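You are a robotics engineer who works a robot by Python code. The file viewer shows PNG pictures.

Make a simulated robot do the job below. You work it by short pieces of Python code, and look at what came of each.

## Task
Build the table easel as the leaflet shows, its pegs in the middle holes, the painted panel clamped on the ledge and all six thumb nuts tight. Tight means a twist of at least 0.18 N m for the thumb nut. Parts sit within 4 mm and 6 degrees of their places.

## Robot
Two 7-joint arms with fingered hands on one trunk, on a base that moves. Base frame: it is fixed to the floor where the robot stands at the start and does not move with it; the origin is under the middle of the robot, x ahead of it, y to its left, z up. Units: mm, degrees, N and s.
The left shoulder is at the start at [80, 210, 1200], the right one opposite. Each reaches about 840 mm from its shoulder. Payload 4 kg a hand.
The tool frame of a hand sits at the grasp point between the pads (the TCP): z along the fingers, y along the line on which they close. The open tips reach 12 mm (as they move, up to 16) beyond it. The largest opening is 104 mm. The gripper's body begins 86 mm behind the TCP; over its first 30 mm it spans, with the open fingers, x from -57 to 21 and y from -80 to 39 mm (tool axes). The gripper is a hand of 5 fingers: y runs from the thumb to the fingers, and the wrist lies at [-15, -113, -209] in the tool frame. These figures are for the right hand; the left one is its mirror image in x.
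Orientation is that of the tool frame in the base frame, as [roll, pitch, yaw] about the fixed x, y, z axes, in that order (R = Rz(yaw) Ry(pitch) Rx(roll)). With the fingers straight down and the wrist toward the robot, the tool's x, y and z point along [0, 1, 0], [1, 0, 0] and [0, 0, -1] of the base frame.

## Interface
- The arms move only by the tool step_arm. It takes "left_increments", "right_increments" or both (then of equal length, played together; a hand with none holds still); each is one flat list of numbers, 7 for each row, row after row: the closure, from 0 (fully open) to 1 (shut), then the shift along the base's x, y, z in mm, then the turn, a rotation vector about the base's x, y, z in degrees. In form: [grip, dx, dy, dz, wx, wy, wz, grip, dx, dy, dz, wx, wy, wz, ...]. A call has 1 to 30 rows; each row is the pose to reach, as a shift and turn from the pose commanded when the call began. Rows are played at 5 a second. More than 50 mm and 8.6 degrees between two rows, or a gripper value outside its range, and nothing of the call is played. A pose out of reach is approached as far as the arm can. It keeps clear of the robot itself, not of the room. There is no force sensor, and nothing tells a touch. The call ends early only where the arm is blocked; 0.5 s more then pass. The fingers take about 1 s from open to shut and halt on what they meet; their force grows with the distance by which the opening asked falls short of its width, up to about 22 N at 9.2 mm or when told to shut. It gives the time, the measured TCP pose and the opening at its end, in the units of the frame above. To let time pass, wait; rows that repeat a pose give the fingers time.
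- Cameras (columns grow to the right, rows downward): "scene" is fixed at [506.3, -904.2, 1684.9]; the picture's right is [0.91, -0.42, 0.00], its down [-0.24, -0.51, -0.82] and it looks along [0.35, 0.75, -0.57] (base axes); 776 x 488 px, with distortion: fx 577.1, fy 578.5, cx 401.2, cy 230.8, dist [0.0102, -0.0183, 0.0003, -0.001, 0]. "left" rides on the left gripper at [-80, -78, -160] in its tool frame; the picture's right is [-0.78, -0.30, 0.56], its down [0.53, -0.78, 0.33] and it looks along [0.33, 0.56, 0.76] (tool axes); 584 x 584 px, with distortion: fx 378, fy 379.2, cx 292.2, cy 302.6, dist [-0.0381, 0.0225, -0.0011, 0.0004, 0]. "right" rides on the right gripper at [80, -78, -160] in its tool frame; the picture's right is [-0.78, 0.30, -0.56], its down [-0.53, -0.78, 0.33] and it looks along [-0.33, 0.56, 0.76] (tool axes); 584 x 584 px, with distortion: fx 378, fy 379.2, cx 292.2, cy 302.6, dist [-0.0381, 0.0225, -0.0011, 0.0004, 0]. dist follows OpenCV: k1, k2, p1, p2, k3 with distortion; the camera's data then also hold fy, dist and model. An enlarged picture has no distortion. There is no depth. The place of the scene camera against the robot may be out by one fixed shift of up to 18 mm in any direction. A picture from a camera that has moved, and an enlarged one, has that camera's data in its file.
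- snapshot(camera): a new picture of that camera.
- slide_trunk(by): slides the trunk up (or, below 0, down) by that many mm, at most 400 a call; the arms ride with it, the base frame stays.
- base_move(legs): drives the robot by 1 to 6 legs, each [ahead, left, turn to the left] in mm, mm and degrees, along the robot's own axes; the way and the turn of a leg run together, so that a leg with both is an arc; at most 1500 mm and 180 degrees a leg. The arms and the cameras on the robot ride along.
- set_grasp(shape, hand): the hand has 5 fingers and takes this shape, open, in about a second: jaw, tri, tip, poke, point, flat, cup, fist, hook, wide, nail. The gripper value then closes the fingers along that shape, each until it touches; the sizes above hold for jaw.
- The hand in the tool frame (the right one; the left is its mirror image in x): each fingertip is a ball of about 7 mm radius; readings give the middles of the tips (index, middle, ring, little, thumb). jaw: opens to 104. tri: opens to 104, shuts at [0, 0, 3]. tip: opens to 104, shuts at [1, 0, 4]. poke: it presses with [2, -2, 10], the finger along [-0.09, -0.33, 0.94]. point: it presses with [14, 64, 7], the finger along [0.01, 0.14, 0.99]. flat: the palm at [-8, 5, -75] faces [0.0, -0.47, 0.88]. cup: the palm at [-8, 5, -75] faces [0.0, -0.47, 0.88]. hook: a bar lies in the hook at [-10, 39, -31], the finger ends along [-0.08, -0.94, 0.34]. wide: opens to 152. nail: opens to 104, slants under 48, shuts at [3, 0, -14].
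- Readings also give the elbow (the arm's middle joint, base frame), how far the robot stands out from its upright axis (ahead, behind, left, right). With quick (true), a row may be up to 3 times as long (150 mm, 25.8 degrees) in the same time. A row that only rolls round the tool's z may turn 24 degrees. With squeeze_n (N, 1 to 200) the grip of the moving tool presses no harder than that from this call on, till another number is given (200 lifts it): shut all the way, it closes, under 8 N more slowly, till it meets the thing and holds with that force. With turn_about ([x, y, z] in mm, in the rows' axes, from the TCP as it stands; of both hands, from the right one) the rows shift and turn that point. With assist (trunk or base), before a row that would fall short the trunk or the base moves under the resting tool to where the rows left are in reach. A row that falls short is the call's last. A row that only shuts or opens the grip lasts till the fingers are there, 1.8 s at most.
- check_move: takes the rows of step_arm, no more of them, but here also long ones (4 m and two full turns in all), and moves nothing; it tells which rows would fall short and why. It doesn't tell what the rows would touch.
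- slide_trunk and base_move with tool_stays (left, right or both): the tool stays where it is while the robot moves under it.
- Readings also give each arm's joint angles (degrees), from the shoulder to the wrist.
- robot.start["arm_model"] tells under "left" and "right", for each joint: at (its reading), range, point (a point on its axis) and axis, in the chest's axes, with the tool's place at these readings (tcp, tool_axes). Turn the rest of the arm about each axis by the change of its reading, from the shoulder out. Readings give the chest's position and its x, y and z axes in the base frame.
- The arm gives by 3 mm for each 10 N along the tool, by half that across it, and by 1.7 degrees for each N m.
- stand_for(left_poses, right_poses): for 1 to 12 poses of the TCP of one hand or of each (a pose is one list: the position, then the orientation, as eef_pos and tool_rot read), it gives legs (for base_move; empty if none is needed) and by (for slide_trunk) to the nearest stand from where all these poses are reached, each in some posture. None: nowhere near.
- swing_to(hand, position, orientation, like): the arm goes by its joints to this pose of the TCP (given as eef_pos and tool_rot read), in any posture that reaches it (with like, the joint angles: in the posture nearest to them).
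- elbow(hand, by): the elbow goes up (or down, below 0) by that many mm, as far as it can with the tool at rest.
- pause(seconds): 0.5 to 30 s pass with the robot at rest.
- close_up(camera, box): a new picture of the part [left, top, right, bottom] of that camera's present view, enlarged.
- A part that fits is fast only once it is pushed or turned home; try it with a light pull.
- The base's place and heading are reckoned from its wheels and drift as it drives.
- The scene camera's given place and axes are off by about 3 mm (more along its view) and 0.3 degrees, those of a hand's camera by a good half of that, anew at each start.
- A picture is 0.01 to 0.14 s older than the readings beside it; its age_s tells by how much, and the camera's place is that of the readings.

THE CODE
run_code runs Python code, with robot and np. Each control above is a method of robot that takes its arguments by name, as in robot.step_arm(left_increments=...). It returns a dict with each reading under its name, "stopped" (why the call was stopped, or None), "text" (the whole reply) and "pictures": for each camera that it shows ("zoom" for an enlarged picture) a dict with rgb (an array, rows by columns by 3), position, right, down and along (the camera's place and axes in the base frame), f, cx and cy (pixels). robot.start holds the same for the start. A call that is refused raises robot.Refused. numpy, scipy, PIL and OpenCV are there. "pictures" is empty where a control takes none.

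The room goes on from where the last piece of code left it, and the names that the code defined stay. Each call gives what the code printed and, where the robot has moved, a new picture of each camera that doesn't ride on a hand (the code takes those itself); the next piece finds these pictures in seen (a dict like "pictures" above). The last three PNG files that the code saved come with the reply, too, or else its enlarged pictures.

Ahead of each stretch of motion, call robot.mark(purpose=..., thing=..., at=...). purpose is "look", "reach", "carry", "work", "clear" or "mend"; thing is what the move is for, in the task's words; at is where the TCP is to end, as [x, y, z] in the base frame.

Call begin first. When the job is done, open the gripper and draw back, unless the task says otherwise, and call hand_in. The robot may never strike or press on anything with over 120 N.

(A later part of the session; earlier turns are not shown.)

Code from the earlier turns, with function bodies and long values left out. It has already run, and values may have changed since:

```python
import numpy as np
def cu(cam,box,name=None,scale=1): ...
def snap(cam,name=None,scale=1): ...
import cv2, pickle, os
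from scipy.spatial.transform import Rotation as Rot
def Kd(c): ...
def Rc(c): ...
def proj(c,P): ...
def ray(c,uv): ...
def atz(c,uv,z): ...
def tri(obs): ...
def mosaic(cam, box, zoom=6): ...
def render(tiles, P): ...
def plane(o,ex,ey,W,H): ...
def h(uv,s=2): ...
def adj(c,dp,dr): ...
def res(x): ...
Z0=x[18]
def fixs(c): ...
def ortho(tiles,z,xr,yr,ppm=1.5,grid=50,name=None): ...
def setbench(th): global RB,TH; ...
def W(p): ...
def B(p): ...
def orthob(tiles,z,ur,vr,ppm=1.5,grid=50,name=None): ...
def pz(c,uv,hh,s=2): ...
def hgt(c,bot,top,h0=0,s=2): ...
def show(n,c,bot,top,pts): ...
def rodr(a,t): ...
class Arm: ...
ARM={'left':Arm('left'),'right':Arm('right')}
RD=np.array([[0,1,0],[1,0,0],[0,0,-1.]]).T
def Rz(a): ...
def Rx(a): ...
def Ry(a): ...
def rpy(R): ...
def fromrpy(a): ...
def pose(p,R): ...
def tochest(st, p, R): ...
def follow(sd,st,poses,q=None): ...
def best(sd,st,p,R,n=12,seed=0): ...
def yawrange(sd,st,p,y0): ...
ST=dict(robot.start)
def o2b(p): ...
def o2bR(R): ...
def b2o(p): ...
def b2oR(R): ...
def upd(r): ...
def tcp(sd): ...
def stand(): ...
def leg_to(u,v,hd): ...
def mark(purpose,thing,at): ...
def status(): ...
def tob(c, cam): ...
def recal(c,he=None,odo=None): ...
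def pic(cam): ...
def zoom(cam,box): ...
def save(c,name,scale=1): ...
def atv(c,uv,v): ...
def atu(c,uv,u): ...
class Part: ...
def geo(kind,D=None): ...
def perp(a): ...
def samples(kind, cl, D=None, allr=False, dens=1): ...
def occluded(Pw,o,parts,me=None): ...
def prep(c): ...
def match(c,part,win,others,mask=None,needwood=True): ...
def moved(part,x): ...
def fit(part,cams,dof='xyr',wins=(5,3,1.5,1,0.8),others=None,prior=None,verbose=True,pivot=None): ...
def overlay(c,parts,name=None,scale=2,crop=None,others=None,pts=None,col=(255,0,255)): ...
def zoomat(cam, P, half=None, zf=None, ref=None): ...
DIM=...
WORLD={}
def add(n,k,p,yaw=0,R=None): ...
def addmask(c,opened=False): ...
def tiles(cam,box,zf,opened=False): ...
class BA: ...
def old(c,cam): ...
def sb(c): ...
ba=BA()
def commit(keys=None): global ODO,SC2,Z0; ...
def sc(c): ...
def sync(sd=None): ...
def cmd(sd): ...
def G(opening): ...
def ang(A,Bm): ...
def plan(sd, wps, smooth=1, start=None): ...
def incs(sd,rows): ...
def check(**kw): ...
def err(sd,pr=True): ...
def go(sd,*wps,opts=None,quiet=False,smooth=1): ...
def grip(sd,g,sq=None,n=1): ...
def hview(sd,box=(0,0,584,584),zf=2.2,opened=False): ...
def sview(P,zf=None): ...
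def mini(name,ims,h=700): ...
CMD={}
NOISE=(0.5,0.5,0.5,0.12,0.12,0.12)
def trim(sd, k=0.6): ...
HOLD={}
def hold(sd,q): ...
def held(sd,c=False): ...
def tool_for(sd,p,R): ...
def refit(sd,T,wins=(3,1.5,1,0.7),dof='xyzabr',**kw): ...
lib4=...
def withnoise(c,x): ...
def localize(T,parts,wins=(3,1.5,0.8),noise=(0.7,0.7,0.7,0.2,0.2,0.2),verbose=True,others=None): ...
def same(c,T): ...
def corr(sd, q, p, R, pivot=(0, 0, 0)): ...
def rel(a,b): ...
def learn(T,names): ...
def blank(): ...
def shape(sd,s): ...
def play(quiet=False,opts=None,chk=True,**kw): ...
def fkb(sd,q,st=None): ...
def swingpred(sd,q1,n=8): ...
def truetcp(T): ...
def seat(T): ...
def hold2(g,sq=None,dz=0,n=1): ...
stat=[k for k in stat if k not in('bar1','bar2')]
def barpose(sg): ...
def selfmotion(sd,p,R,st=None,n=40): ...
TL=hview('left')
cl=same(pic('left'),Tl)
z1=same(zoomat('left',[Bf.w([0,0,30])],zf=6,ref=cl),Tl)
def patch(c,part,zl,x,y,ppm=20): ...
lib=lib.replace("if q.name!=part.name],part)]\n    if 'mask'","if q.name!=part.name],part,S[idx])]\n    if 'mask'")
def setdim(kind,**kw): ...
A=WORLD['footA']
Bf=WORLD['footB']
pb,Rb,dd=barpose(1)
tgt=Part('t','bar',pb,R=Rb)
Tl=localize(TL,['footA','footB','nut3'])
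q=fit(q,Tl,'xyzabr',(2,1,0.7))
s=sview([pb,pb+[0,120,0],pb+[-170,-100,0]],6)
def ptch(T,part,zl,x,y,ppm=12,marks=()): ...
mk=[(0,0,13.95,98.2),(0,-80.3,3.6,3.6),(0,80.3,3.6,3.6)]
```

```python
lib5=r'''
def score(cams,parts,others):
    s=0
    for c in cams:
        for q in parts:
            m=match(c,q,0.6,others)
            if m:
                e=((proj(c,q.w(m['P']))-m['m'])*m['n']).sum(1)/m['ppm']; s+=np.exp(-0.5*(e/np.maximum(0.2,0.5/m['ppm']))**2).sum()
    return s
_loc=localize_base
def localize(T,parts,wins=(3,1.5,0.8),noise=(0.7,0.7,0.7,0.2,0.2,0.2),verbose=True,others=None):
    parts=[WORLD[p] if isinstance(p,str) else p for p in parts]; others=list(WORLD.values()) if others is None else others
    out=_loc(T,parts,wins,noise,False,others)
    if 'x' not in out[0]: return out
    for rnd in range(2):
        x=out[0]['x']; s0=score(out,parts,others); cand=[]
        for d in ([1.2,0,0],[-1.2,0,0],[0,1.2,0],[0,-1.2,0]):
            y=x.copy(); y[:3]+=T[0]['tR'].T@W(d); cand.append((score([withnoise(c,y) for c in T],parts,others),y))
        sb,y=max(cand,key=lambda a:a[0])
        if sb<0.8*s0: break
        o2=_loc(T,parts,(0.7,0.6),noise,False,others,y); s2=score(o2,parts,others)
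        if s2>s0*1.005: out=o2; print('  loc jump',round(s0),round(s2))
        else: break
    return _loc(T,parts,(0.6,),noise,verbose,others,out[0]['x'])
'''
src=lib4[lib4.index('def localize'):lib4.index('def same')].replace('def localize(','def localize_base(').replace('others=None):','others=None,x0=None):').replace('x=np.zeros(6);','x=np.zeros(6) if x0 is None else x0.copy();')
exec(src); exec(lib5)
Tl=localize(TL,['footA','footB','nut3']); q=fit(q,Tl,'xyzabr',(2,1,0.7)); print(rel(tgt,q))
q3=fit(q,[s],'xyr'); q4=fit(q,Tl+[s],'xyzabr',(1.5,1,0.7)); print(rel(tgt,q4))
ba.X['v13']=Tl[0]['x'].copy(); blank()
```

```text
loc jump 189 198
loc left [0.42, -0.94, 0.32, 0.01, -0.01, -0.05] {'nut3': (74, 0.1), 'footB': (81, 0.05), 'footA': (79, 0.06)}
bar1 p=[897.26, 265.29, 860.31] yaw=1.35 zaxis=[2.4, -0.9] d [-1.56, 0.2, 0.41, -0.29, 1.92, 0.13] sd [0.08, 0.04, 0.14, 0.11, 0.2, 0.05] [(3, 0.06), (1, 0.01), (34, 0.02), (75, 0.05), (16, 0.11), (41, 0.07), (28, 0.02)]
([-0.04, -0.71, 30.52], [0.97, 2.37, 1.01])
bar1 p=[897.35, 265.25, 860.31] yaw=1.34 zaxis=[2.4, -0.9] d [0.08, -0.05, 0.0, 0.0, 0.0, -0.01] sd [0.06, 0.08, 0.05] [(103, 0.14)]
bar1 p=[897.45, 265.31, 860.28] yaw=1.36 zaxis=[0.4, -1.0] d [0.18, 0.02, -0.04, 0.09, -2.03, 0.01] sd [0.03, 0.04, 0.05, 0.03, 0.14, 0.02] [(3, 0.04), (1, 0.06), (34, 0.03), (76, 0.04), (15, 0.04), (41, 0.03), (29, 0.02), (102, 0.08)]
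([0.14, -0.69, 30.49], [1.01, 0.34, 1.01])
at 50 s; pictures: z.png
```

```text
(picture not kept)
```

```python
q=q4; p1,R1_=corr('left',q,pb+[0,0,26.5],Rb)
go('left',(p1,R1_,None,15,5),smooth=0)
q.p=pb+[0,0,26.5]; q.R=Rb.copy()
TL=hview('left'); Tl=localize(TL,['footA','footB','nut3']); s=sview([pb,pb+[0,120,0],pb+[-170,-100,0]],6)
q=fit(q,Tl+[s],'xyzabr',(2,1,0.7)); print(rel(tgt,q)); blank()
```

```text
left at [900.9, 264.9, 867.1] off [1.6, -0.7, -0.5] [-0.06, -0.09, 0.07] open 21.8 q [-30, 32, 66, 102, -5, -85, -40] t 50.7
loc left [0.25, 0.25, 0.95, -0.06, 0.0, 0.01] {'nut3': (73, 0.12), 'footB': (79, 0.03), 'footA': (79, 0.04)}
bar1 p=[896.5, 265.99, 856.01] yaw=-0.35 zaxis=[1.5, -0.0] d [-0.8, -0.01, -0.28, 0.01, 1.53, -0.7] sd [0.04, 0.04, 0.05, 0.03, 0.16, 0.02] [(2, 0.03), (1, 0.07), (34, 0.07), (75, 0.07), (16, 0.09), (42, 0.09), (29, 0.06), (102, 0.17)]
([-0.8, -0.01, 26.22], [0.01, 1.53, -0.7])
at 51 s; pictures: scene, z.png
```

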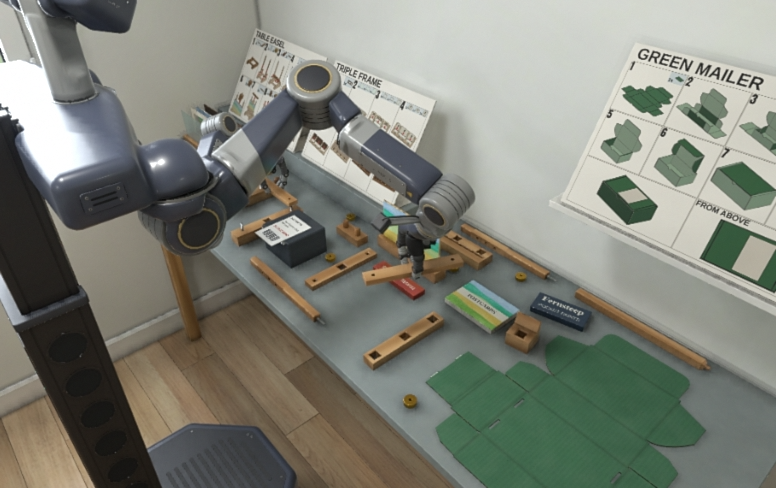

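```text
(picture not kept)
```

```python
def fitm(part,cams,dof='xyzabr',wins=(2.5,1.5,1,0.6),starts=None,others=None,verbose=True,**kw):
    others=list(WORLD.values()) if others is None else others
    best=None; q=fit(part,cams,dof,wins,others,verbose=False,**kw); cands=[q]
    if starts is None: starts=[[.8,0,0,0,0,0],[-.8,0,0,0,0,0],[0,.8,0,0,0,0],[0,-.8,0,0,0,0]]
    for d in starts:
        d=np.array(d,float)*[k in dof for k in 'xyzabr']
        b=q.copy(); b.R=Rot.from_rotvec(Rot.from_matrix(part.R@q.R.T).as_rotvec()*[1,1,0]).as_matrix()@q.R
        cands.append(fit(moved(b,d),cams,dof,(0.9,0.6),others,verbose=False,**kw))
    sc_=[score(cams,[c],others) for c in cands]; q=cands[int(np.argmax(sc_))]
    if verbose: print('scores',np.round(sc_))
    return fit(q,cams,dof,(0.6,),others,verbose=verbose,**kw)
q0=Part('bar1','bar',pb+[0,0,26.5],R=Rb)
q=fitm(q0,Tl); print(rel(tgt,q)); q=fitm(q,Tl+[s]); print(rel(tgt,q)); print(ST['left_fingertips'])
mini('b.png',[ptch(t,q,DIM['bar']['H'],(-22,22),(-104,-55),marks=mk) for t in (Tl,[s])],400)
```

```text
scores [193. 178. 193. 193. 193.]
bar1 p=[896.69, 266.03, 855.8] yaw=-0.30 zaxis=[-0.3, -0.1] d [0.0, -0.0, -0.0, -0.0, -0.0, -0.0] sd [0.07, 0.04, 0.14, 0.1, 0.17, 0.05] [(2, 0.07), (1, 0.04), (34, 0.02), (76, 0.03), (16, 0.05), (43, 0.03), (30, 0.02)]
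([-0.61, 0.03, 26.01], [0.11, -0.27, -0.65])
scores [269. 242. 269. 268. 269.]
bar1 p=[896.63, 266.0, 856.01] yaw=-0.33 zaxis=[-0.4, -0.0] d [-0.0, 0.0, 0.0, 0.0, -0.0, 0.0] sd [0.03, 0.03, 0.05, 0.03, 0.14, 0.02] [(3, 0.01), (1, 0.09), (34, 0.04), (76, 0.06), (16, 0.04), (43, 0.04), (30, 0.02), (101, 0.14)]
([-0.67, -0.0, 26.22], [0.02, -0.36, -0.67])
[[-8.2, 17.3, 4.1], [9.0, 16.8, 4.5], [25.4, -4.0, -65.2], [37.2, -5.0, -70.0], [0.9, -20.9, 2.8]]
at 51 s; pictures: b.png
```

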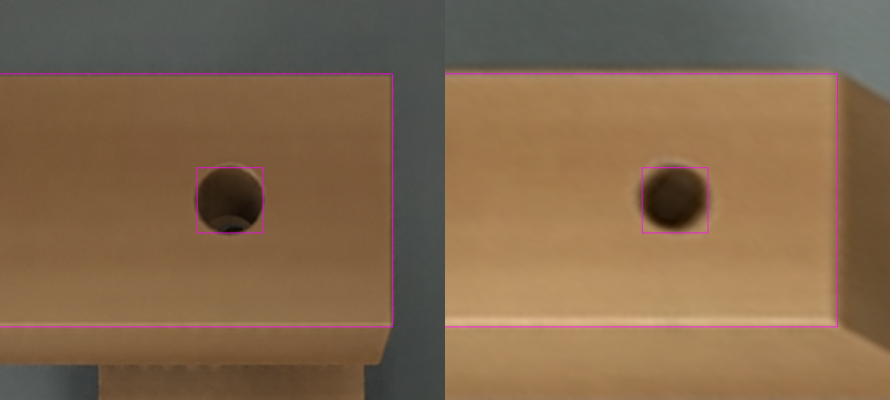

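```python
p1,R1_=corr('left',q,pb+[0,0,26],Rb)
mark('carry','cross bar',p1-[0,0,26])
go('left',(p1,R1_,None,15,5),(p1-[0,0,7],None,None,15),smooth=0)
TL=hview('left'); Tl=localize(TL,['footA','footB','nut3']); s=sview([pb,pb+[0,120,0],pb+[-170,-100,0]],6)
q=fitm(Part('bar1','bar',pb+[0,0,19],R=Rb),Tl+[s]); print(rel(tgt,q))
mini('a.png',[overlay(same(pic('left'),Tl),[q,A,Bf]),overlay(s,[q,A,Bf])],600)
```

```text
left at [900.2, 264.9, 859.9] off [0.2, -0.8, -0.4] [-0.14, -0.45, 0.0] open 21.8 q [-31, 31, 66, 101, -5, -84, -39] t 52.0
  loc jump 182 196
loc left [-0.52, -0.77, 0.08, 0.08, -0.02, -0.0] {'nut3': (75, 0.11), 'footB': (78, 0.07), 'footA': (83, 0.05)}
scores [285. 256. 285. 285. 285.]
bar1 p=[896.63, 266.2, 848.08] yaw=0.08 zaxis=[-0.1, 0.3] d [0.0, -0.0, 0.0, 0.0, -0.02, 0.0] sd [0.03, 0.03, 0.05, 0.03, 0.14, 0.02] [(2, 0.06), (1, 0.01), (34, 0.03), (76, 0.05), (16, 0.03), (43, 0.03), (30, 0.02), (105, 0.07)]
([-0.67, 0.19, 18.29], [-0.28, -0.09, -0.26])
at 52 s; pictures: scene, a.png
```

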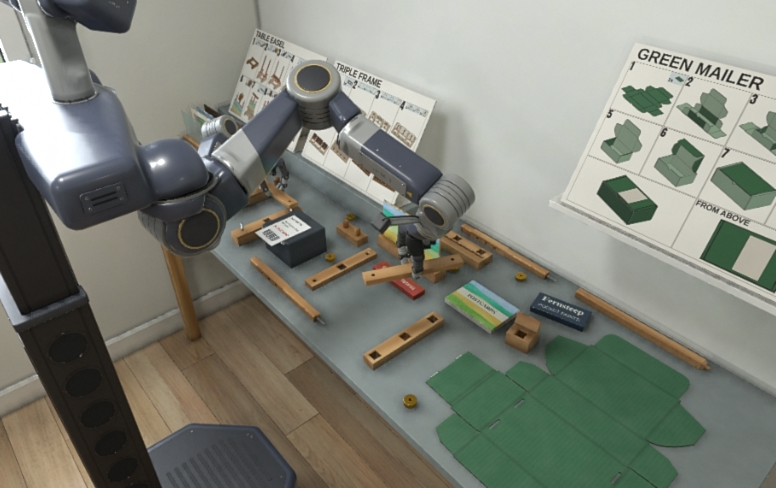

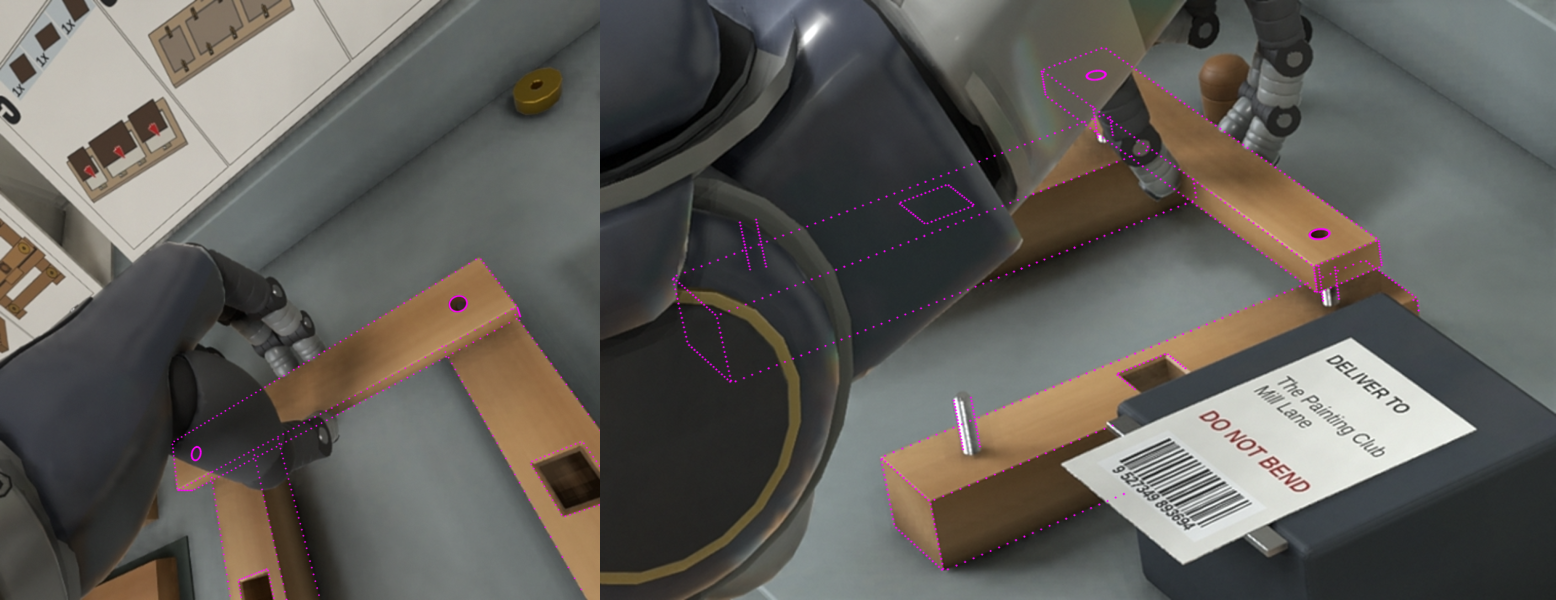

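```python
p0,R0_=cmd('left')
go('left',(p0+[0.4,0,-19],None,None,30),smooth=0)
mark('clear','cross bar',p0+[0,0,40])
p0,R0_=cmd('left')
play(left=[(p0,R0_,G(48))],opts=dict(squeeze_n=200)); HOLD.pop('left')
go('left',(p0+[0,0,60],None,None,120),([860,400,1000],Rz(-25)@RD,None,200))
TL=hview('left'); Tl=localize(TL,['footA','footB','nut3','fin']); s=sview([pb,pb+[0,120,0],pb+[-170,-100,0]],6)
WORLD['bar1']=Part('bar1','bar',pb,R=Rb)
for n in('footA','footB'): WORLD[n]=fit(WORLD[n],Tl+[s],wins=(1.5,1,0.6))
q=fitm(WORLD['bar1'],Tl+[s]); WORLD['bar1']=q; A=WORLD['footA']; Bf=WORLD['footB']; print(rel(A,Bf),barpose(1)[2],barpose(-1)[2])
mini('a.png',[overlay(same(pic('left'),Tl),[q,A,Bf]),overlay(s,[q,A,Bf])],600)
```

```text
left at [900.4, 265.0, 841.7] off [-0.0, -0.7, 0.4] [-0.13, -0.55, 0.0] open 21.8 q [-32, 29, 67, 100, -3, -80, -39] t 53.2
left at [900.6, 265.4, 841.2] off [0.2, -0.3, -0.1] [0.07, -0.54, 0.0] open 48.5 q [-32, 29, 67, 99, -3, -80, -39] t 54.9
left at [858.9, 399.1, 1000.4] off [-1.1, -0.9, 0.4] [-0.31, 0.04, 0.08] open 48.1 q [2, 77, 74, 88, -38, -115, -98] t 57.2
loc left [0.29, -0.0, -2.15, 0.21, -0.21, -0.05] {'footB': (49, 0.4), 'nut3': (76, 0.19), 'footA': (188, 0.14), 'fin': (112, 0.08)}
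footA p=[822.38, 346.68, 799.95] yaw=0.13 zaxis=[0.0, 0.0] d [0.06, -0.08, 0.0, 0.0, 0.0, -0.03] sd [0.03, 0.02, 0.03] [(20, 0.13), (93, 0.08), (18, 0.12), (102, 0.1), (32, 0.08)]
footB p=[823.53, 185.89, 799.95] yaw=-0.18 zaxis=[0.0, 0.0] d [0.24, 0.48, 0.0, 0.0, 0.0, 0.1] sd [0.03, 0.03, 0.04] [(42, 0.12), (42, 0.11), (127, 0.08)]
scores [287. 248. 286. 284. 293.]
bar1 p=[897.12, 266.04, 830.26] yaw=-0.14 zaxis=[-1.3, 0.2] d [-0.0, 0.12, 0.0, -0.03, -0.01, -0.01] sd [0.04, 0.04, 0.06, 0.04, 0.16, 0.02] [(69, 0.09), (27, 0.08), (128, 0.07), (22, 0.26), (29, 0.16), (115, 0.13)]
([0.78, -160.79, 0.0], [0.0, 0.0, -0.31]) 161.19917963831193 160.3915899481997
at 57 s; pictures: scene, a.png
```

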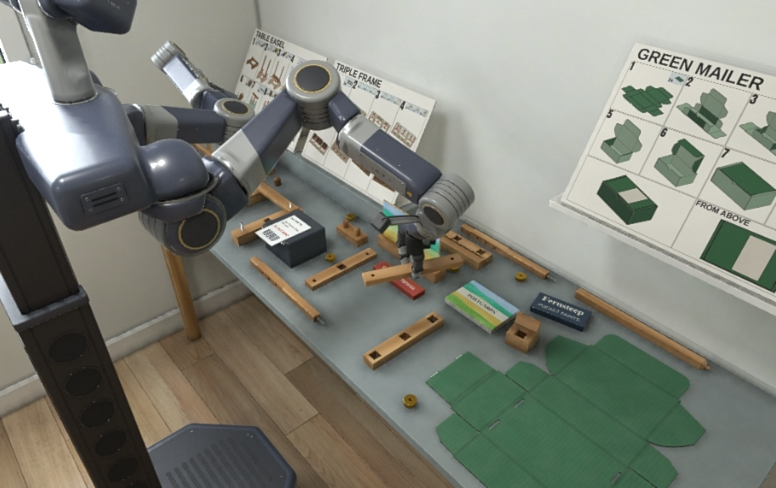

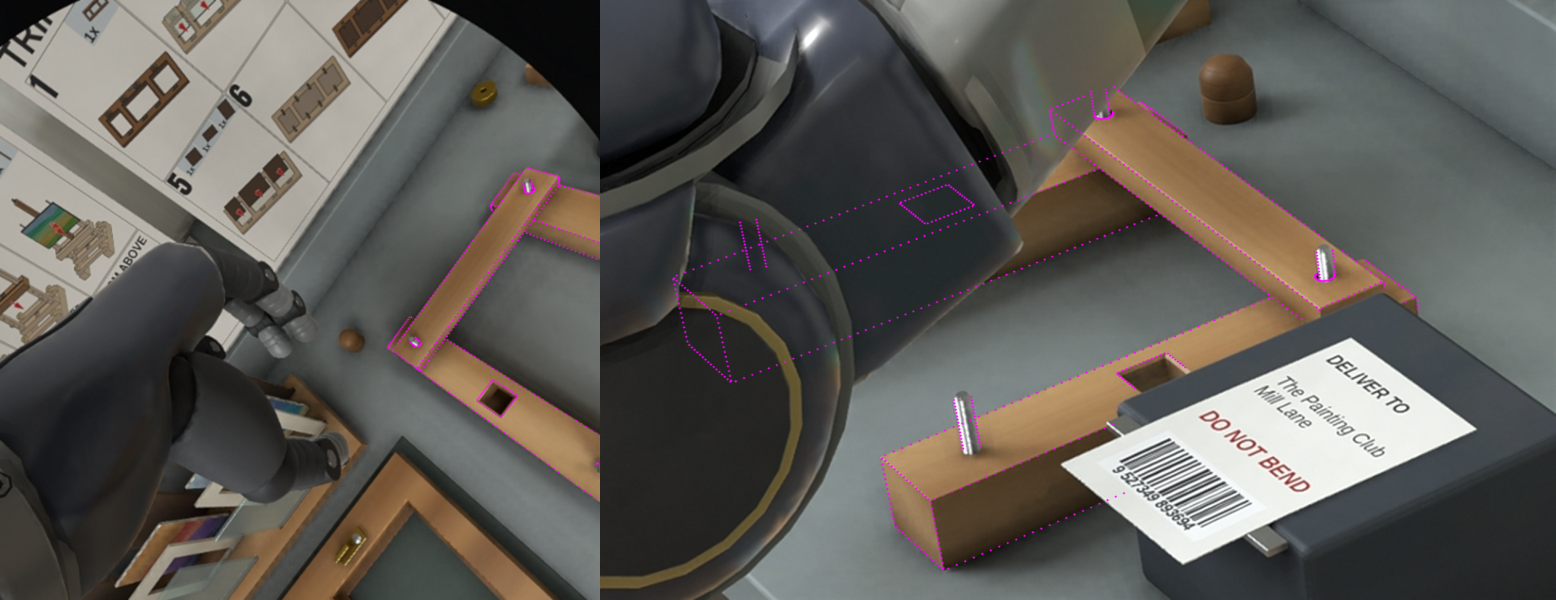

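```python
mark('carry','cross bar',[749,266,842])
upd(robot.elbow(hand='right',by=-400)); upd(robot.elbow(hand='left',by=-300)); status()
st=stand()
for sd,p,yw,seed in [('right',[800,-100,1000],40,[35,50,-60,119,45,-95,10]),('left',[860,420,1000],-25,[70,55,-60,90,60,-100,10])]:
    q,e=ARM[sd].ik(*tochest(st,p,Rz(yw)@RD),seed,center=0); print(q,e); swingpred(sd,q,4)
blank()
```

```text
left [ 859.   399.  1000.1] rot [ -0.2   0.  -24.8] open 48.1 tri q [2, 77, 74, 88, -38, -115, -98] elb [765.0, 171.0, 1129.0]
right [ 832.5 -378.2  999.5] rot [ 0.1 -0.  66.3] open 19.9 tri q [-6, 98, 96, 88, -77, -115, -143] elb [766.0, -190.0, 1244.0]
stand [ 393.2  -32.1    0.1 1198.2] t 58.7
[ 34.1  49.4 -57.1 121.4  47.9 -98.9  16.9] 1.8219424764860475e-13
  tcp [ 825. -381. 1000.] z [0.0, 0.01, -1.0] elb [ 764. -194. 1243.] wr [ 791. -491. 1209.]
  tcp [ 828. -536. 1122.] z [0.06, -0.4, -0.91] elb [ 770. -248. 1167.] wr [ 711. -496. 1327.]
  tcp [ 882. -500. 1255.] z [0.31, -0.63, -0.71] elb [ 747. -306. 1096.] wr [ 708. -395. 1381.]
  tcp [ 938. -299. 1199.] z [0.52, -0.41, -0.75] elb [ 701. -353. 1039.] wr [ 738. -275. 1327.]
  tcp [ 800. -100. 1000.] z [-0.0, 0.0, -1.0] elb [ 645. -380.  995.] wr [ 723. -184. 1209.]
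[ 76.4  61.8 -49.9  83.   74.1 -90.5 -33.5] 3.8384331346296965e-13
  tcp [ 855.  396. 1003.] z [0.0, -0.0, -1.0] elb [ 762.  169. 1128.] wr [ 758.  458. 1211.]
  tcp [ 876.  514. 1134.] z [0.24, 0.38, -0.9] elb [ 740.  265. 1100.] wr [ 721.  478. 1312.]
  tcp [ 898.  522. 1197.] z [0.33, 0.52, -0.79] elb [ 685.  348. 1076.] wr [ 726.  463. 1351.]
  tcp [ 909.  481. 1134.] z [0.28, 0.39, -0.88] elb [ 606.  406. 1059.] wr [ 755.  461. 1314.]
  tcp [ 860.  420. 1000.] z [-0.0, -0.0, -1.0] elb [ 516.  432. 1046.] wr [ 764.  482. 1209.]
at 59 s; pictures: scene, z.png
```

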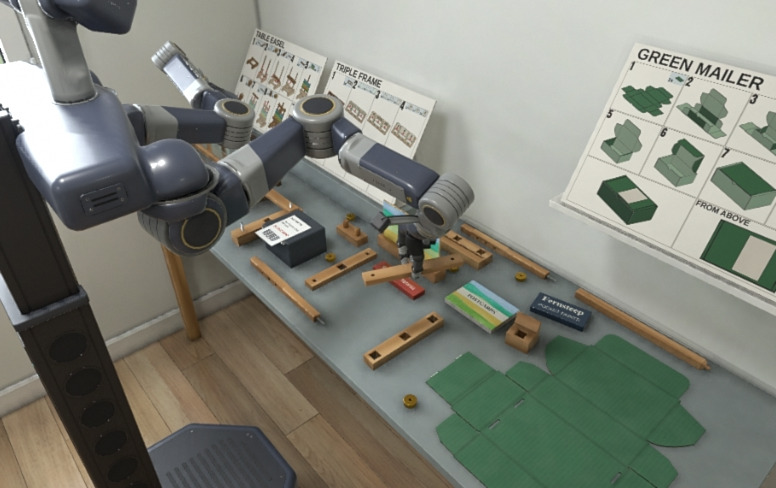

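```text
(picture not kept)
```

```python
sync()
def swing(sd,p,R,like=None):
    kw=dict(hand=sd,position=[float(v) for v in b2o(p)],orientation=[float(v) for v in rpy(b2oR(R))])
    if like is not None: kw['like']=[float(v) for v in like]
    r=upd(robot.swing_to(**kw)); CMD[sd]=(b2o(p),b2oR(R)); err(sd); return r
TR=hview('right'); refit('right',TR); print(ST['right_fingertips'])
try: swing('left',[860,420,1000],Rz(-25)@RD,[76,62,-50,83,74,-90,-33])
except robot.Refused as e: print('refused',e)
blank()
```

```text
bar2 p=[830.38, -380.58, 988.42] yaw=65.72 zaxis=[-0.6, 0.6] d [-0.87, 0.01, 0.65, -0.01, -1.16, 0.31] sd [0.05, 0.06, 0.14, 0.15, 0.13, 0.04] [(3, 0.04), (75, 0.04), (35, 0.02), (1, 0.01), (28, 0.01), (45, 0.02), (20, 0.09)]
in hand [ 0.9 -3.1 11.1] [179.1  -0.4  90.6]
[[8.2, 15.8, 3.9], [-7.5, 16.2, 4.2], [-25.5, -3.8, -65.3], [-37.4, -5.7, -71.1], [0.4, -22.0, 2.7]]
left at [860.9, 420.3, 999.7] off [0.9, 0.3, -0.3] [-0.08, -0.18, -0.22] open 48.1 q [76, 60, -47, 85, 72, -92, -34] t 64.2
at 64 s; pictures: scene, z.png
```

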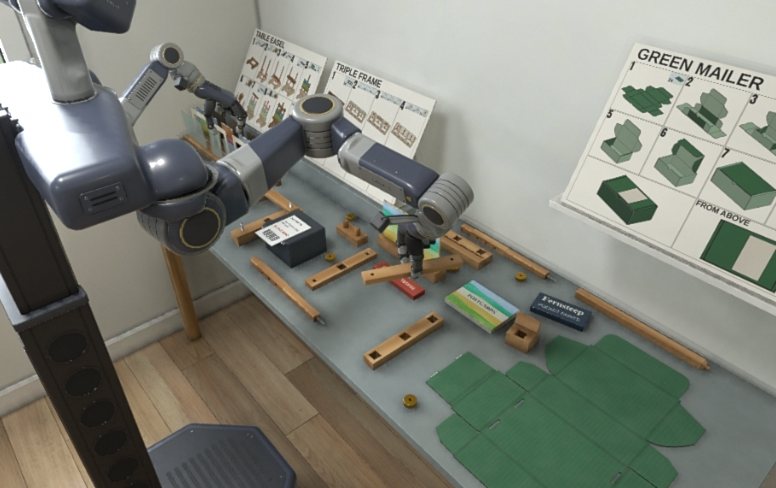

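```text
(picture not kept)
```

```python
try:
    swing('right',[800,-100,1000],Rz(40)@RD,[34,49,-57,121,48,-99,17])
except robot.Refused as e: print('refused',e); raise
TR=hview('right'); refit('right',TR)
pb,Rb,dd=barpose(-1); tgt=Part('t','bar',pb,R=Rb)
p1,R1_=tool_for('right',pb,Rb)
go('right',([760,170,960],Rz(10)@RD,None,200),(p1+[0,0,60],R1_,None,180),(p1+[0,0,29],R1_,None,80))
TR=hview('right'); refit('right',TR); Tr=localize(TR,['footA','footB','bar1']); s=sview([pb,pb+[0,120,0],pb+[170,-100,0],pb+[0,-120,0]],6)
q=fitm(held('right'),Tr); print(rel(tgt,q))
mini('a.png',[overlay(same(pic('right'),Tr),[q,A,Bf,WORLD['bar1']]),overlay(s,[q,A,Bf])],600)
```

```text
right at [800.4, -100.0, 999.8] off [0.4, 0.0, -0.2] [0.08, 0.06, 0.28] open 20.2 q [43, 62, -70, 123, 57, -87, 26] t 70.4
bar2 p=[799.24, -103.02, 989.31] yaw=39.21 zaxis=[0.3, 0.1] d [1.78, -1.79, 0.58, 0.81, 0.5, -0.51] sd [0.06, 0.05, 0.13, 0.11, 0.16, 0.04] [(3, 0.02), (73, 0.02), (35, 0.02), (1, 0.02), (26, 0.02), (49, 0.03), (22, 0.03)]
in hand [-1.6 -2.9 10.5] [-180.    -0.2   91.1]
right at [750.0, 267.3, 870.1] off [-1.3, -0.7, 0.8] [-0.16, -0.06, -0.0] open 20.2 q [-47, 68, -72, 50, 24, -90, 93] t 73.6
bar2 p=[746.17, 265.92, 858.77] yaw=0.52 zaxis=[1.9, -0.0] d [-1.02, 0.32, -0.83, 0.19, 1.94, 0.11] sd [0.08, 0.04, 0.15, 0.1, 0.2, 0.05] [(3, 0.08), (73, 0.06), (34, 0.04), (1, 0.13), (26, 0.02), (47, 0.06), (22, 0.1)]
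in hand [-1.3 -3.9 11.3] [-179.8   -2.2   91. ]
loc right [2.81, -0.43, 0.11, -0.14, -0.25, 0.05] {'footA': (344, 0.05), 'bar1': (223, 0.12), 'footB': (124, 0.11)}
scores [178. 179. 190. 179. 177.]
bar2 p=[746.27, 267.91, 859.08] yaw=0.44 zaxis=[-0.7, 0.3] d [0.0, 0.0, -0.0, 0.0, -0.02, 0.0] sd [0.07, 0.04, 0.14, 0.1, 0.21, 0.05] [(3, 0.06), (73, 0.05), (34, 0.03), (1, 0.07), (26, 0.02), (48, 0.03), (22, 0.05)]
([-2.17, 1.61, 29.29], [-0.28, -0.65, 0.03])
at 74 s; pictures: scene, a.png
```

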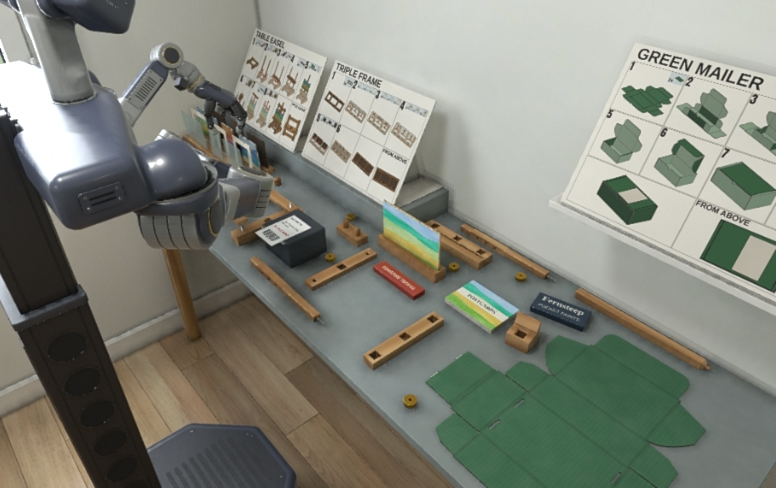

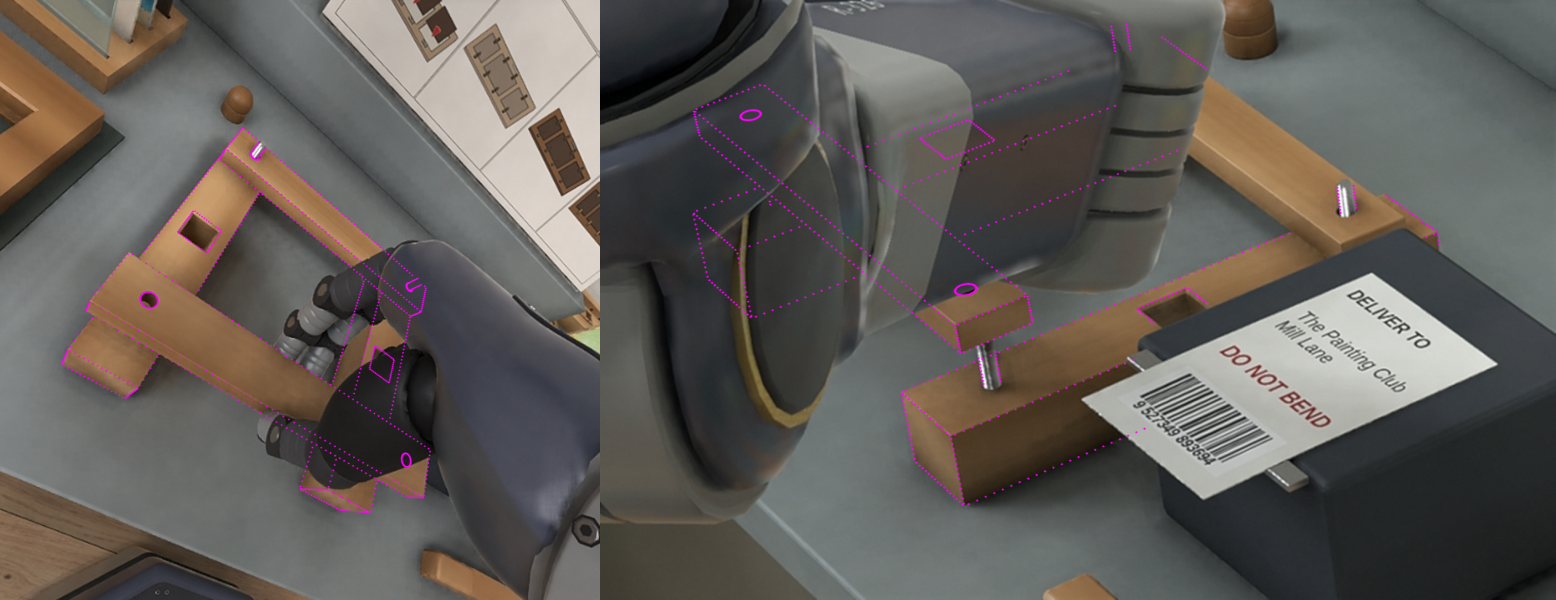

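```python
q=fitm(q,Tr+[s]); print(rel(tgt,q))
p1,R1_=corr('right',q,pb+[0,0,26.5],Rb)
go('right',(p1,R1_,None,15,5),smooth=0)
TR=hview('right'); Tr=localize(TR,['footA','footB','bar1']); s=sview([pb,pb+[0,120,0],pb+[170,-100,0],pb+[0,-120,0]],6)
q=fitm(Part('bar2','bar',pb+[0,0,26.5],R=Rb),Tr+[s]); print(rel(tgt,q)); blank()
```

```text
scores [205. 207. 220. 219. 219.]
bar2 p=[746.28, 267.92, 859.07] yaw=0.44 zaxis=[-0.6, 0.3] d [-0.0, -0.0, 0.02, 0.01, -0.04, 0.0] sd [0.07, 0.03, 0.14, 0.09, 0.19, 0.04] [(3, 0.04), (73, 0.05), (34, 0.03), (1, 0.07), (26, 0.01), (48, 0.03), (22, 0.08), (38, 0.1)]
([-2.16, 1.63, 29.28], [-0.33, -0.61, 0.03])
right at [752.9, 266.3, 867.2] off [-0.6, 0.0, 0.7] [0.09, 0.15, 0.03] open 20.2 q [-46, 67, -72, 50, 25, -90, 93] t 74.3
loc right [2.79, -1.77, 1.28, -0.17, -0.21, -0.01] {'footA': (348, 0.07), 'bar1': (225, 0.13), 'footB': (129, 0.11)}
scores [204. 204. 213. 212. 212.]
bar2 p=[749.0, 266.67, 856.08] yaw=1.26 zaxis=[0.3, -0.3] d [-0.03, -0.0, 0.08, 0.05, 0.04, 0.02] sd [0.07, 0.03, 0.14, 0.09, 0.2, 0.04] [(3, 0.03), (73, 0.05), (35, 0.03), (1, 0.03), (26, 0.01), (43, 0.04), (16, 0.07), (39, 0.09)]
([0.55, 0.35, 26.29], [0.33, 0.31, 0.85])
at 74 s; pictures: scene, z.png
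```

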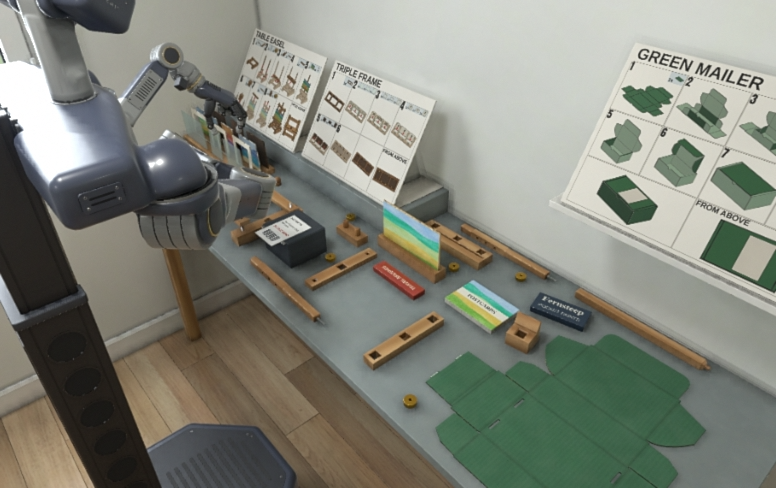

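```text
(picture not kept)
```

```python
p1,R1_=corr('right',q,pb+[0,0,26],Rb)
go('right',(p1,R1_,None,15,5),(p1-[0,0,7],None,None,15),smooth=0)
TR=hview('right'); Tr=localize(TR,['footA','footB','bar1']); s=sview([pb,pb+[0,120,0],pb+[170,-100,0],pb+[0,-120,0]],6)
q=fitm(Part('bar2','bar',pb+[0,0,19],R=Rb),Tr+[s]); print(rel(tgt,q)); 
mini('a.png',[overlay(same(pic('right'),Tr),[q,A,Bf,WORLD['bar1']]),overlay(s,[q,A,Bf])],500)
```

```text
right at [752.5, 266.3, 859.2] off [-0.4, 0.3, 0.0] [0.03, 0.26, 0.28] open 20.2 q [-47, 67, -72, 49, 24, -89, 94] t 75.4
loc right [3.28, -1.57, -0.36, -0.12, -0.2, -0.04] {'footA': (345, 0.06), 'bar1': (218, 0.12), 'footB': (125, 0.11)}
scores [221. 221. 229. 229. 229.]
bar2 p=[748.56, 266.49, 847.99] yaw=0.85 zaxis=[0.2, -0.1] d [0.0, -0.0, -0.0, -0.0, -0.01, -0.0] sd [0.07, 0.03, 0.14, 0.09, 0.2, 0.04] [(3, 0.03), (73, 0.04), (33, 0.04), (1, 0.03), (26, 0.02), (41, 0.03), (16, 0.04), (56, 0.09)]
([0.11, 0.18, 18.2], [0.12, 0.15, 0.44])
at 75 s; pictures: scene, a.png
```

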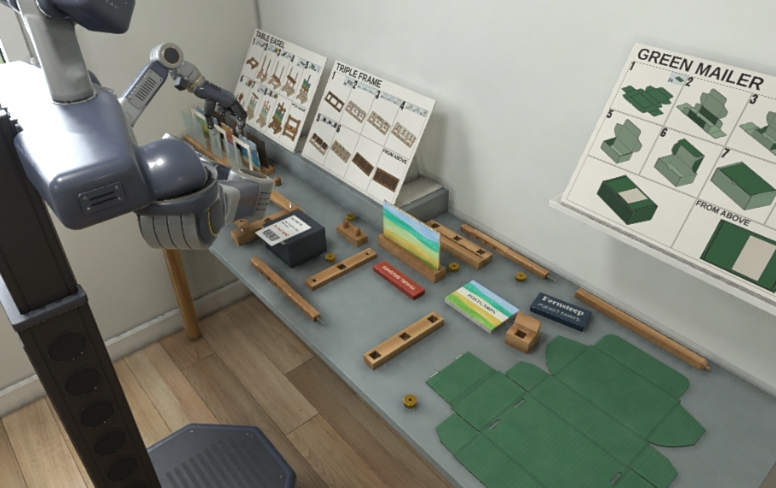

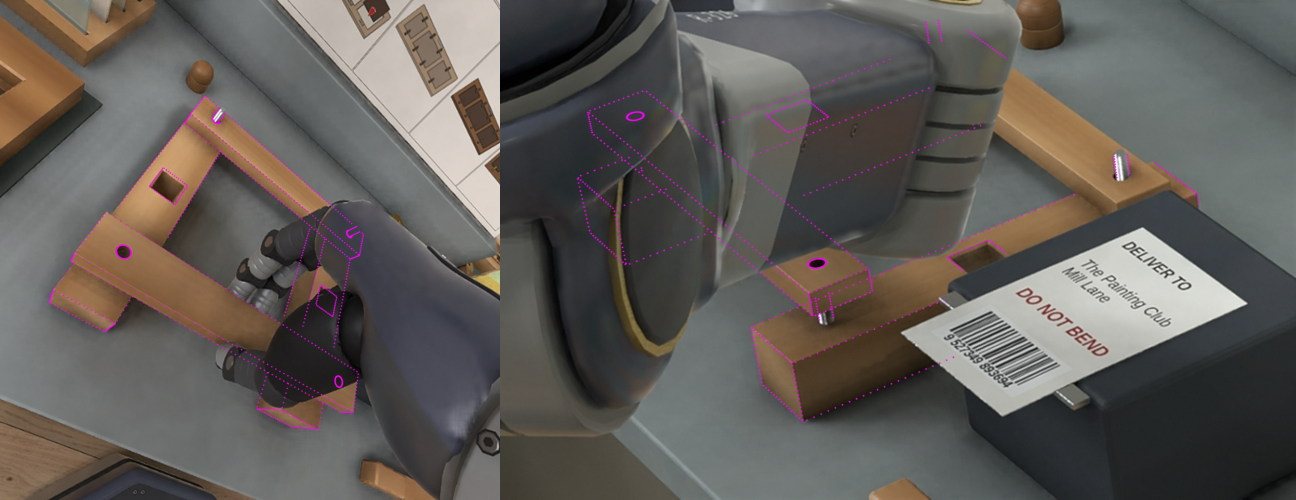

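```python
p0,R0_=cmd('right')
go('right',(p0+[0,0,-18.8],None,None,30),smooth=0)
mark('clear','cross bar',p0+[0,0,40])
p0,R0_=cmd('right')
play(right=[(p0,R0_,G(44))]); HOLD.pop('right'); WORLD['bar2']=Part('bar2','bar',pb,R=Rb)
n1=WORLD['nut1'].p; n3=WORLD['nut3'].p
R3=Ry(-7)@Rz(88)@RD
rr=plan('right',[(p0+[0,0,70],None,None,150),([735,100,950],Rz(10)@RD,None,230),([730,-350,930],Rz(0)@RD,None,230),([n1[0],n1[1],Z0+60],Rz(-15)@RD,G(42),200)])
rl=plan('left',[(None,None,None,1,1,1.2),([940,250,970],Rz(35)@RD,None,200),([n3[0]-15,n3[1]+15,Z0+110],R3,G(42),200),([n3[0]-7,n3[1],Z0+70],R3,None,120)])
check(left=rl,right=rr)
check(left=rl+plan('left',[([n3[0],n3[1],Z0+12],R3,None)],start=rl[-1])); blank()
```

```text
right at [753.7, 266.5, 839.7] off [0.8, 0.6, -0.7] [0.03, 0.16, 0.28] open 20.2 q [-48, 65, -72, 46, 23, -87, 94] t 76.5
right at [753.0, 266.8, 839.5] off [0.1, 0.8, -0.9] [0.13, 0.06, -0.02] open 42.3 q [-48, 65, -72, 46, 23, -87, 95] t 78.2
every row is in reach
left fingertips at the last pose, as now bent (base frame): [[941.0, 392.0, 867.0], [924.0, 388.0, 865.0], [911.0, 345.0, 922.0], [899.0, 341.0, 927.0], [948.0, 329.0, 867.0]]
right fingertips at the last pose, as now bent (base frame): [[852.0, -266.0, 856.0], [852.0, -284.0, 856.0], [817.0, -301.0, 917.0], [816.0, -312.0, 922.0], [793.0, -277.0, 857.0]]
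every row is in reach
left fingertips at the last pose, as now bent (base frame): [[948.0, 394.0, 809.0], [931.0, 390.0, 807.0], [918.0, 347.0, 864.0], [906.0, 343.0, 869.0], [955.0, 331.0, 809.0]]
at 78 s; pictures: scene, z.png
```

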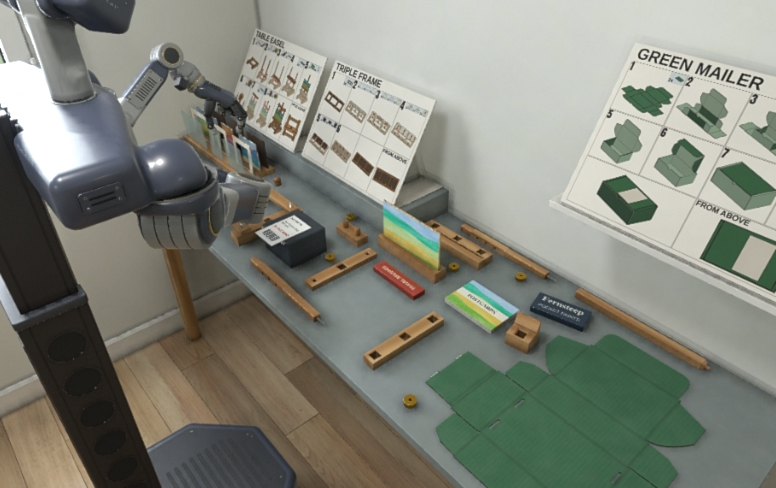

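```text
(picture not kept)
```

```python
mark('reach','thumb nuts',[n1[0],n1[1],Z0+12])
play(left=rl,right=rr)
TL=hview('left'); TR=hview('right')
stat=[k for k in stat]
Tl=localize(TL,['footA','footB','bar1','bar2','nut3','fin']); Tr=localize(TR,['nut1','rail','clamp','cards','paints'])
s=sview([n3,n3+[0,0,200]],4)
mini('a.png',[overlay(same(pic('left'),Tl),WORLD.values()),overlay(same(pic('right'),Tr),WORLD.values())],700); save(s,'b.png',1.3)
```

```text
3.8]
left_elbow: [614.9, 423.0, 1033.9]
right_eef_pos: [806.4, -199.8, 896.6]
right_tool_rot: [-179.9, -0.1, 99.6]
right_opening: 42.3
right_shape: tri
right_fingertips: [[9.1, 29.2, 3.8], [-8.8, 29.0, 3.8], [-24.3, -7.1, -56.0], [-36.3, -8.2, -61.9], [1.2, -29.6, 3.0]]
right_joint angles: [106.7, 102.6, -124.0, 125.0, 44.5, -25.1, 53.6]
right_elbow: [502.0, -391.0, 1275.3]
right hand out of reach, approached as far as the arm can: row 19 (row 19: the arm would meet the robot's body; short by 26.0 mm and 2.0 degrees)
left joints allow a turn about the tool's z of: [220.0, 0.0]
right joints allow a turn about the tool's z of: [120.0, 0.0]
trunk travel left (down, up): [-575.0, 265.0]
robot x, y, heading: [378.8, 77.9, 16.7]
stands out: [624.0, 270.0, 335.0, 542.0]
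chest position: [382.1, 78.8, 1200.8]
chest axes: [[0.9571, 0.2897, -0.002], [-0.2897, 0.9571, 0.001], [0.0022, -0.0003, 1.0]]
left at [987.6, 132.7, 925.3] off [-24.0, 55.2, 55.3] [0.89, 1.48, -13.34] open 44.4 q [8, 59, -53, 68, 5, -115, 104] t 83.7
right at [723.5, -420.5, 896.6] off [5.8, 77.9, 36.6] [0.12, 0.08, 7.98] open 42.3 q [107, 103, -124, 125, 44, -25, 54] t 83.7
Traceback (most recent call last):
  File "code53", line 3, in <module>
    play(left=rl,right=rr)
    ~~~~^^^^^^^^^^^^^^^^^^
  File "code30", line 17, in play
    raise RuntimeError('stopped')
RuntimeError: stopped
at 84 s; pictures: scene
```

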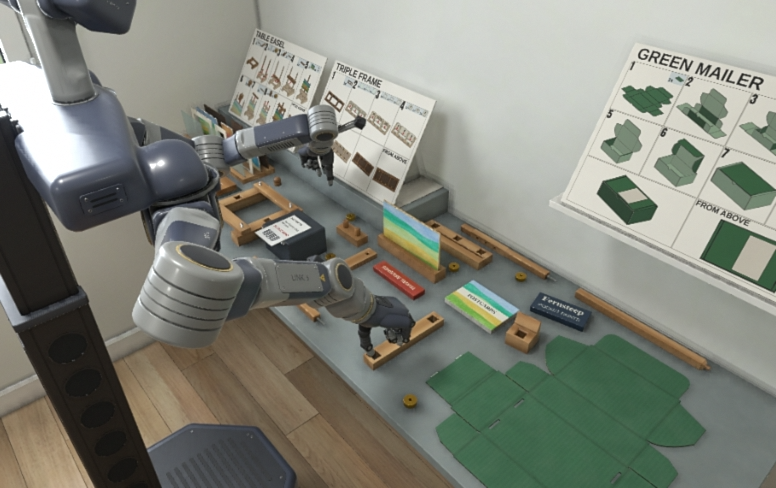

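```python
upd(robot.elbow(hand='right',by=-260)); sync(); status()
rr=plan('right',[([n1[0],n1[1],Z0+60],Rz(-15)@RD,G(42),150)])
rl=plan('left',[([n3[0]-15,n3[1]+15,Z0+100],R3,G(42),150),([n3[0]-7,n3[1],Z0+70],R3,None,120)])
play(left=rl,right=rr)
TL=hview('left'); TR=hview('right')
Tl=localize(TL,['footA','footB','bar1','bar2','nut3','fin']); Tr=localize(TR,['nut1','rail','clamp','cards','paints'])
s=sview([n3,n3+[0,0,200]],4)
mini('a.png',[overlay(same(pic('left'),Tl),WORLD.values()),overlay(same(pic('right'),Tr),WORLD.values())],700); save(s,'b.png',1.3)
```

```text
left [987.7 132.9 925.4] rot [-4.  -4.3 74.6] open 44.4 tri q [8, 59, -53, 68, 5, -115, 104] elb [718.0, 231.0, 1034.0]
right [ 723.6 -420.4  896.6] rot [ 0.1  0.1 -7. ] open 42.3 tri q [107, 103, -124, 125, 44, -25, 54] elb [377.0, -517.0, 1275.0]
stand [ 393.2  -32.1    0.1 1200.8] t 84.1
left at [1011.3, 77.2, 869.6] off [-0.3, -0.3, -0.4] [0.25, -0.01, -0.08] open 43.5 q [-9, 63, -48, 40, 6, -107, 121] t 85.6
right at [717.4, -498.9, 857.9] off [-0.3, -0.5, -2.1] [0.22, 0.04, -0.12] open 40.5 q [106, 100, -131, 112, 42, -17, 56] t 85.6
loc left [1.64, 1.7, 0.66, -0.12, -0.03, -0.0] {'footA': (202, 0.1), 'bar1': (63, 0.13), 'fin': (108, 0.13), 'bar2': (22, 0.21), 'nut3': (280, 0.12)}
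loc right [-0.28, -0.95, -0.26, 0.12, 0.07, 0.07] {'rail': (278, 0.09), 'cards': (145, 0.19), 'clamp': (152, 0.15), 'paints': (151, 0.27), 'nut1': (290, 0.11)}
at 86 s; pictures: scene, a.png, b.png
```

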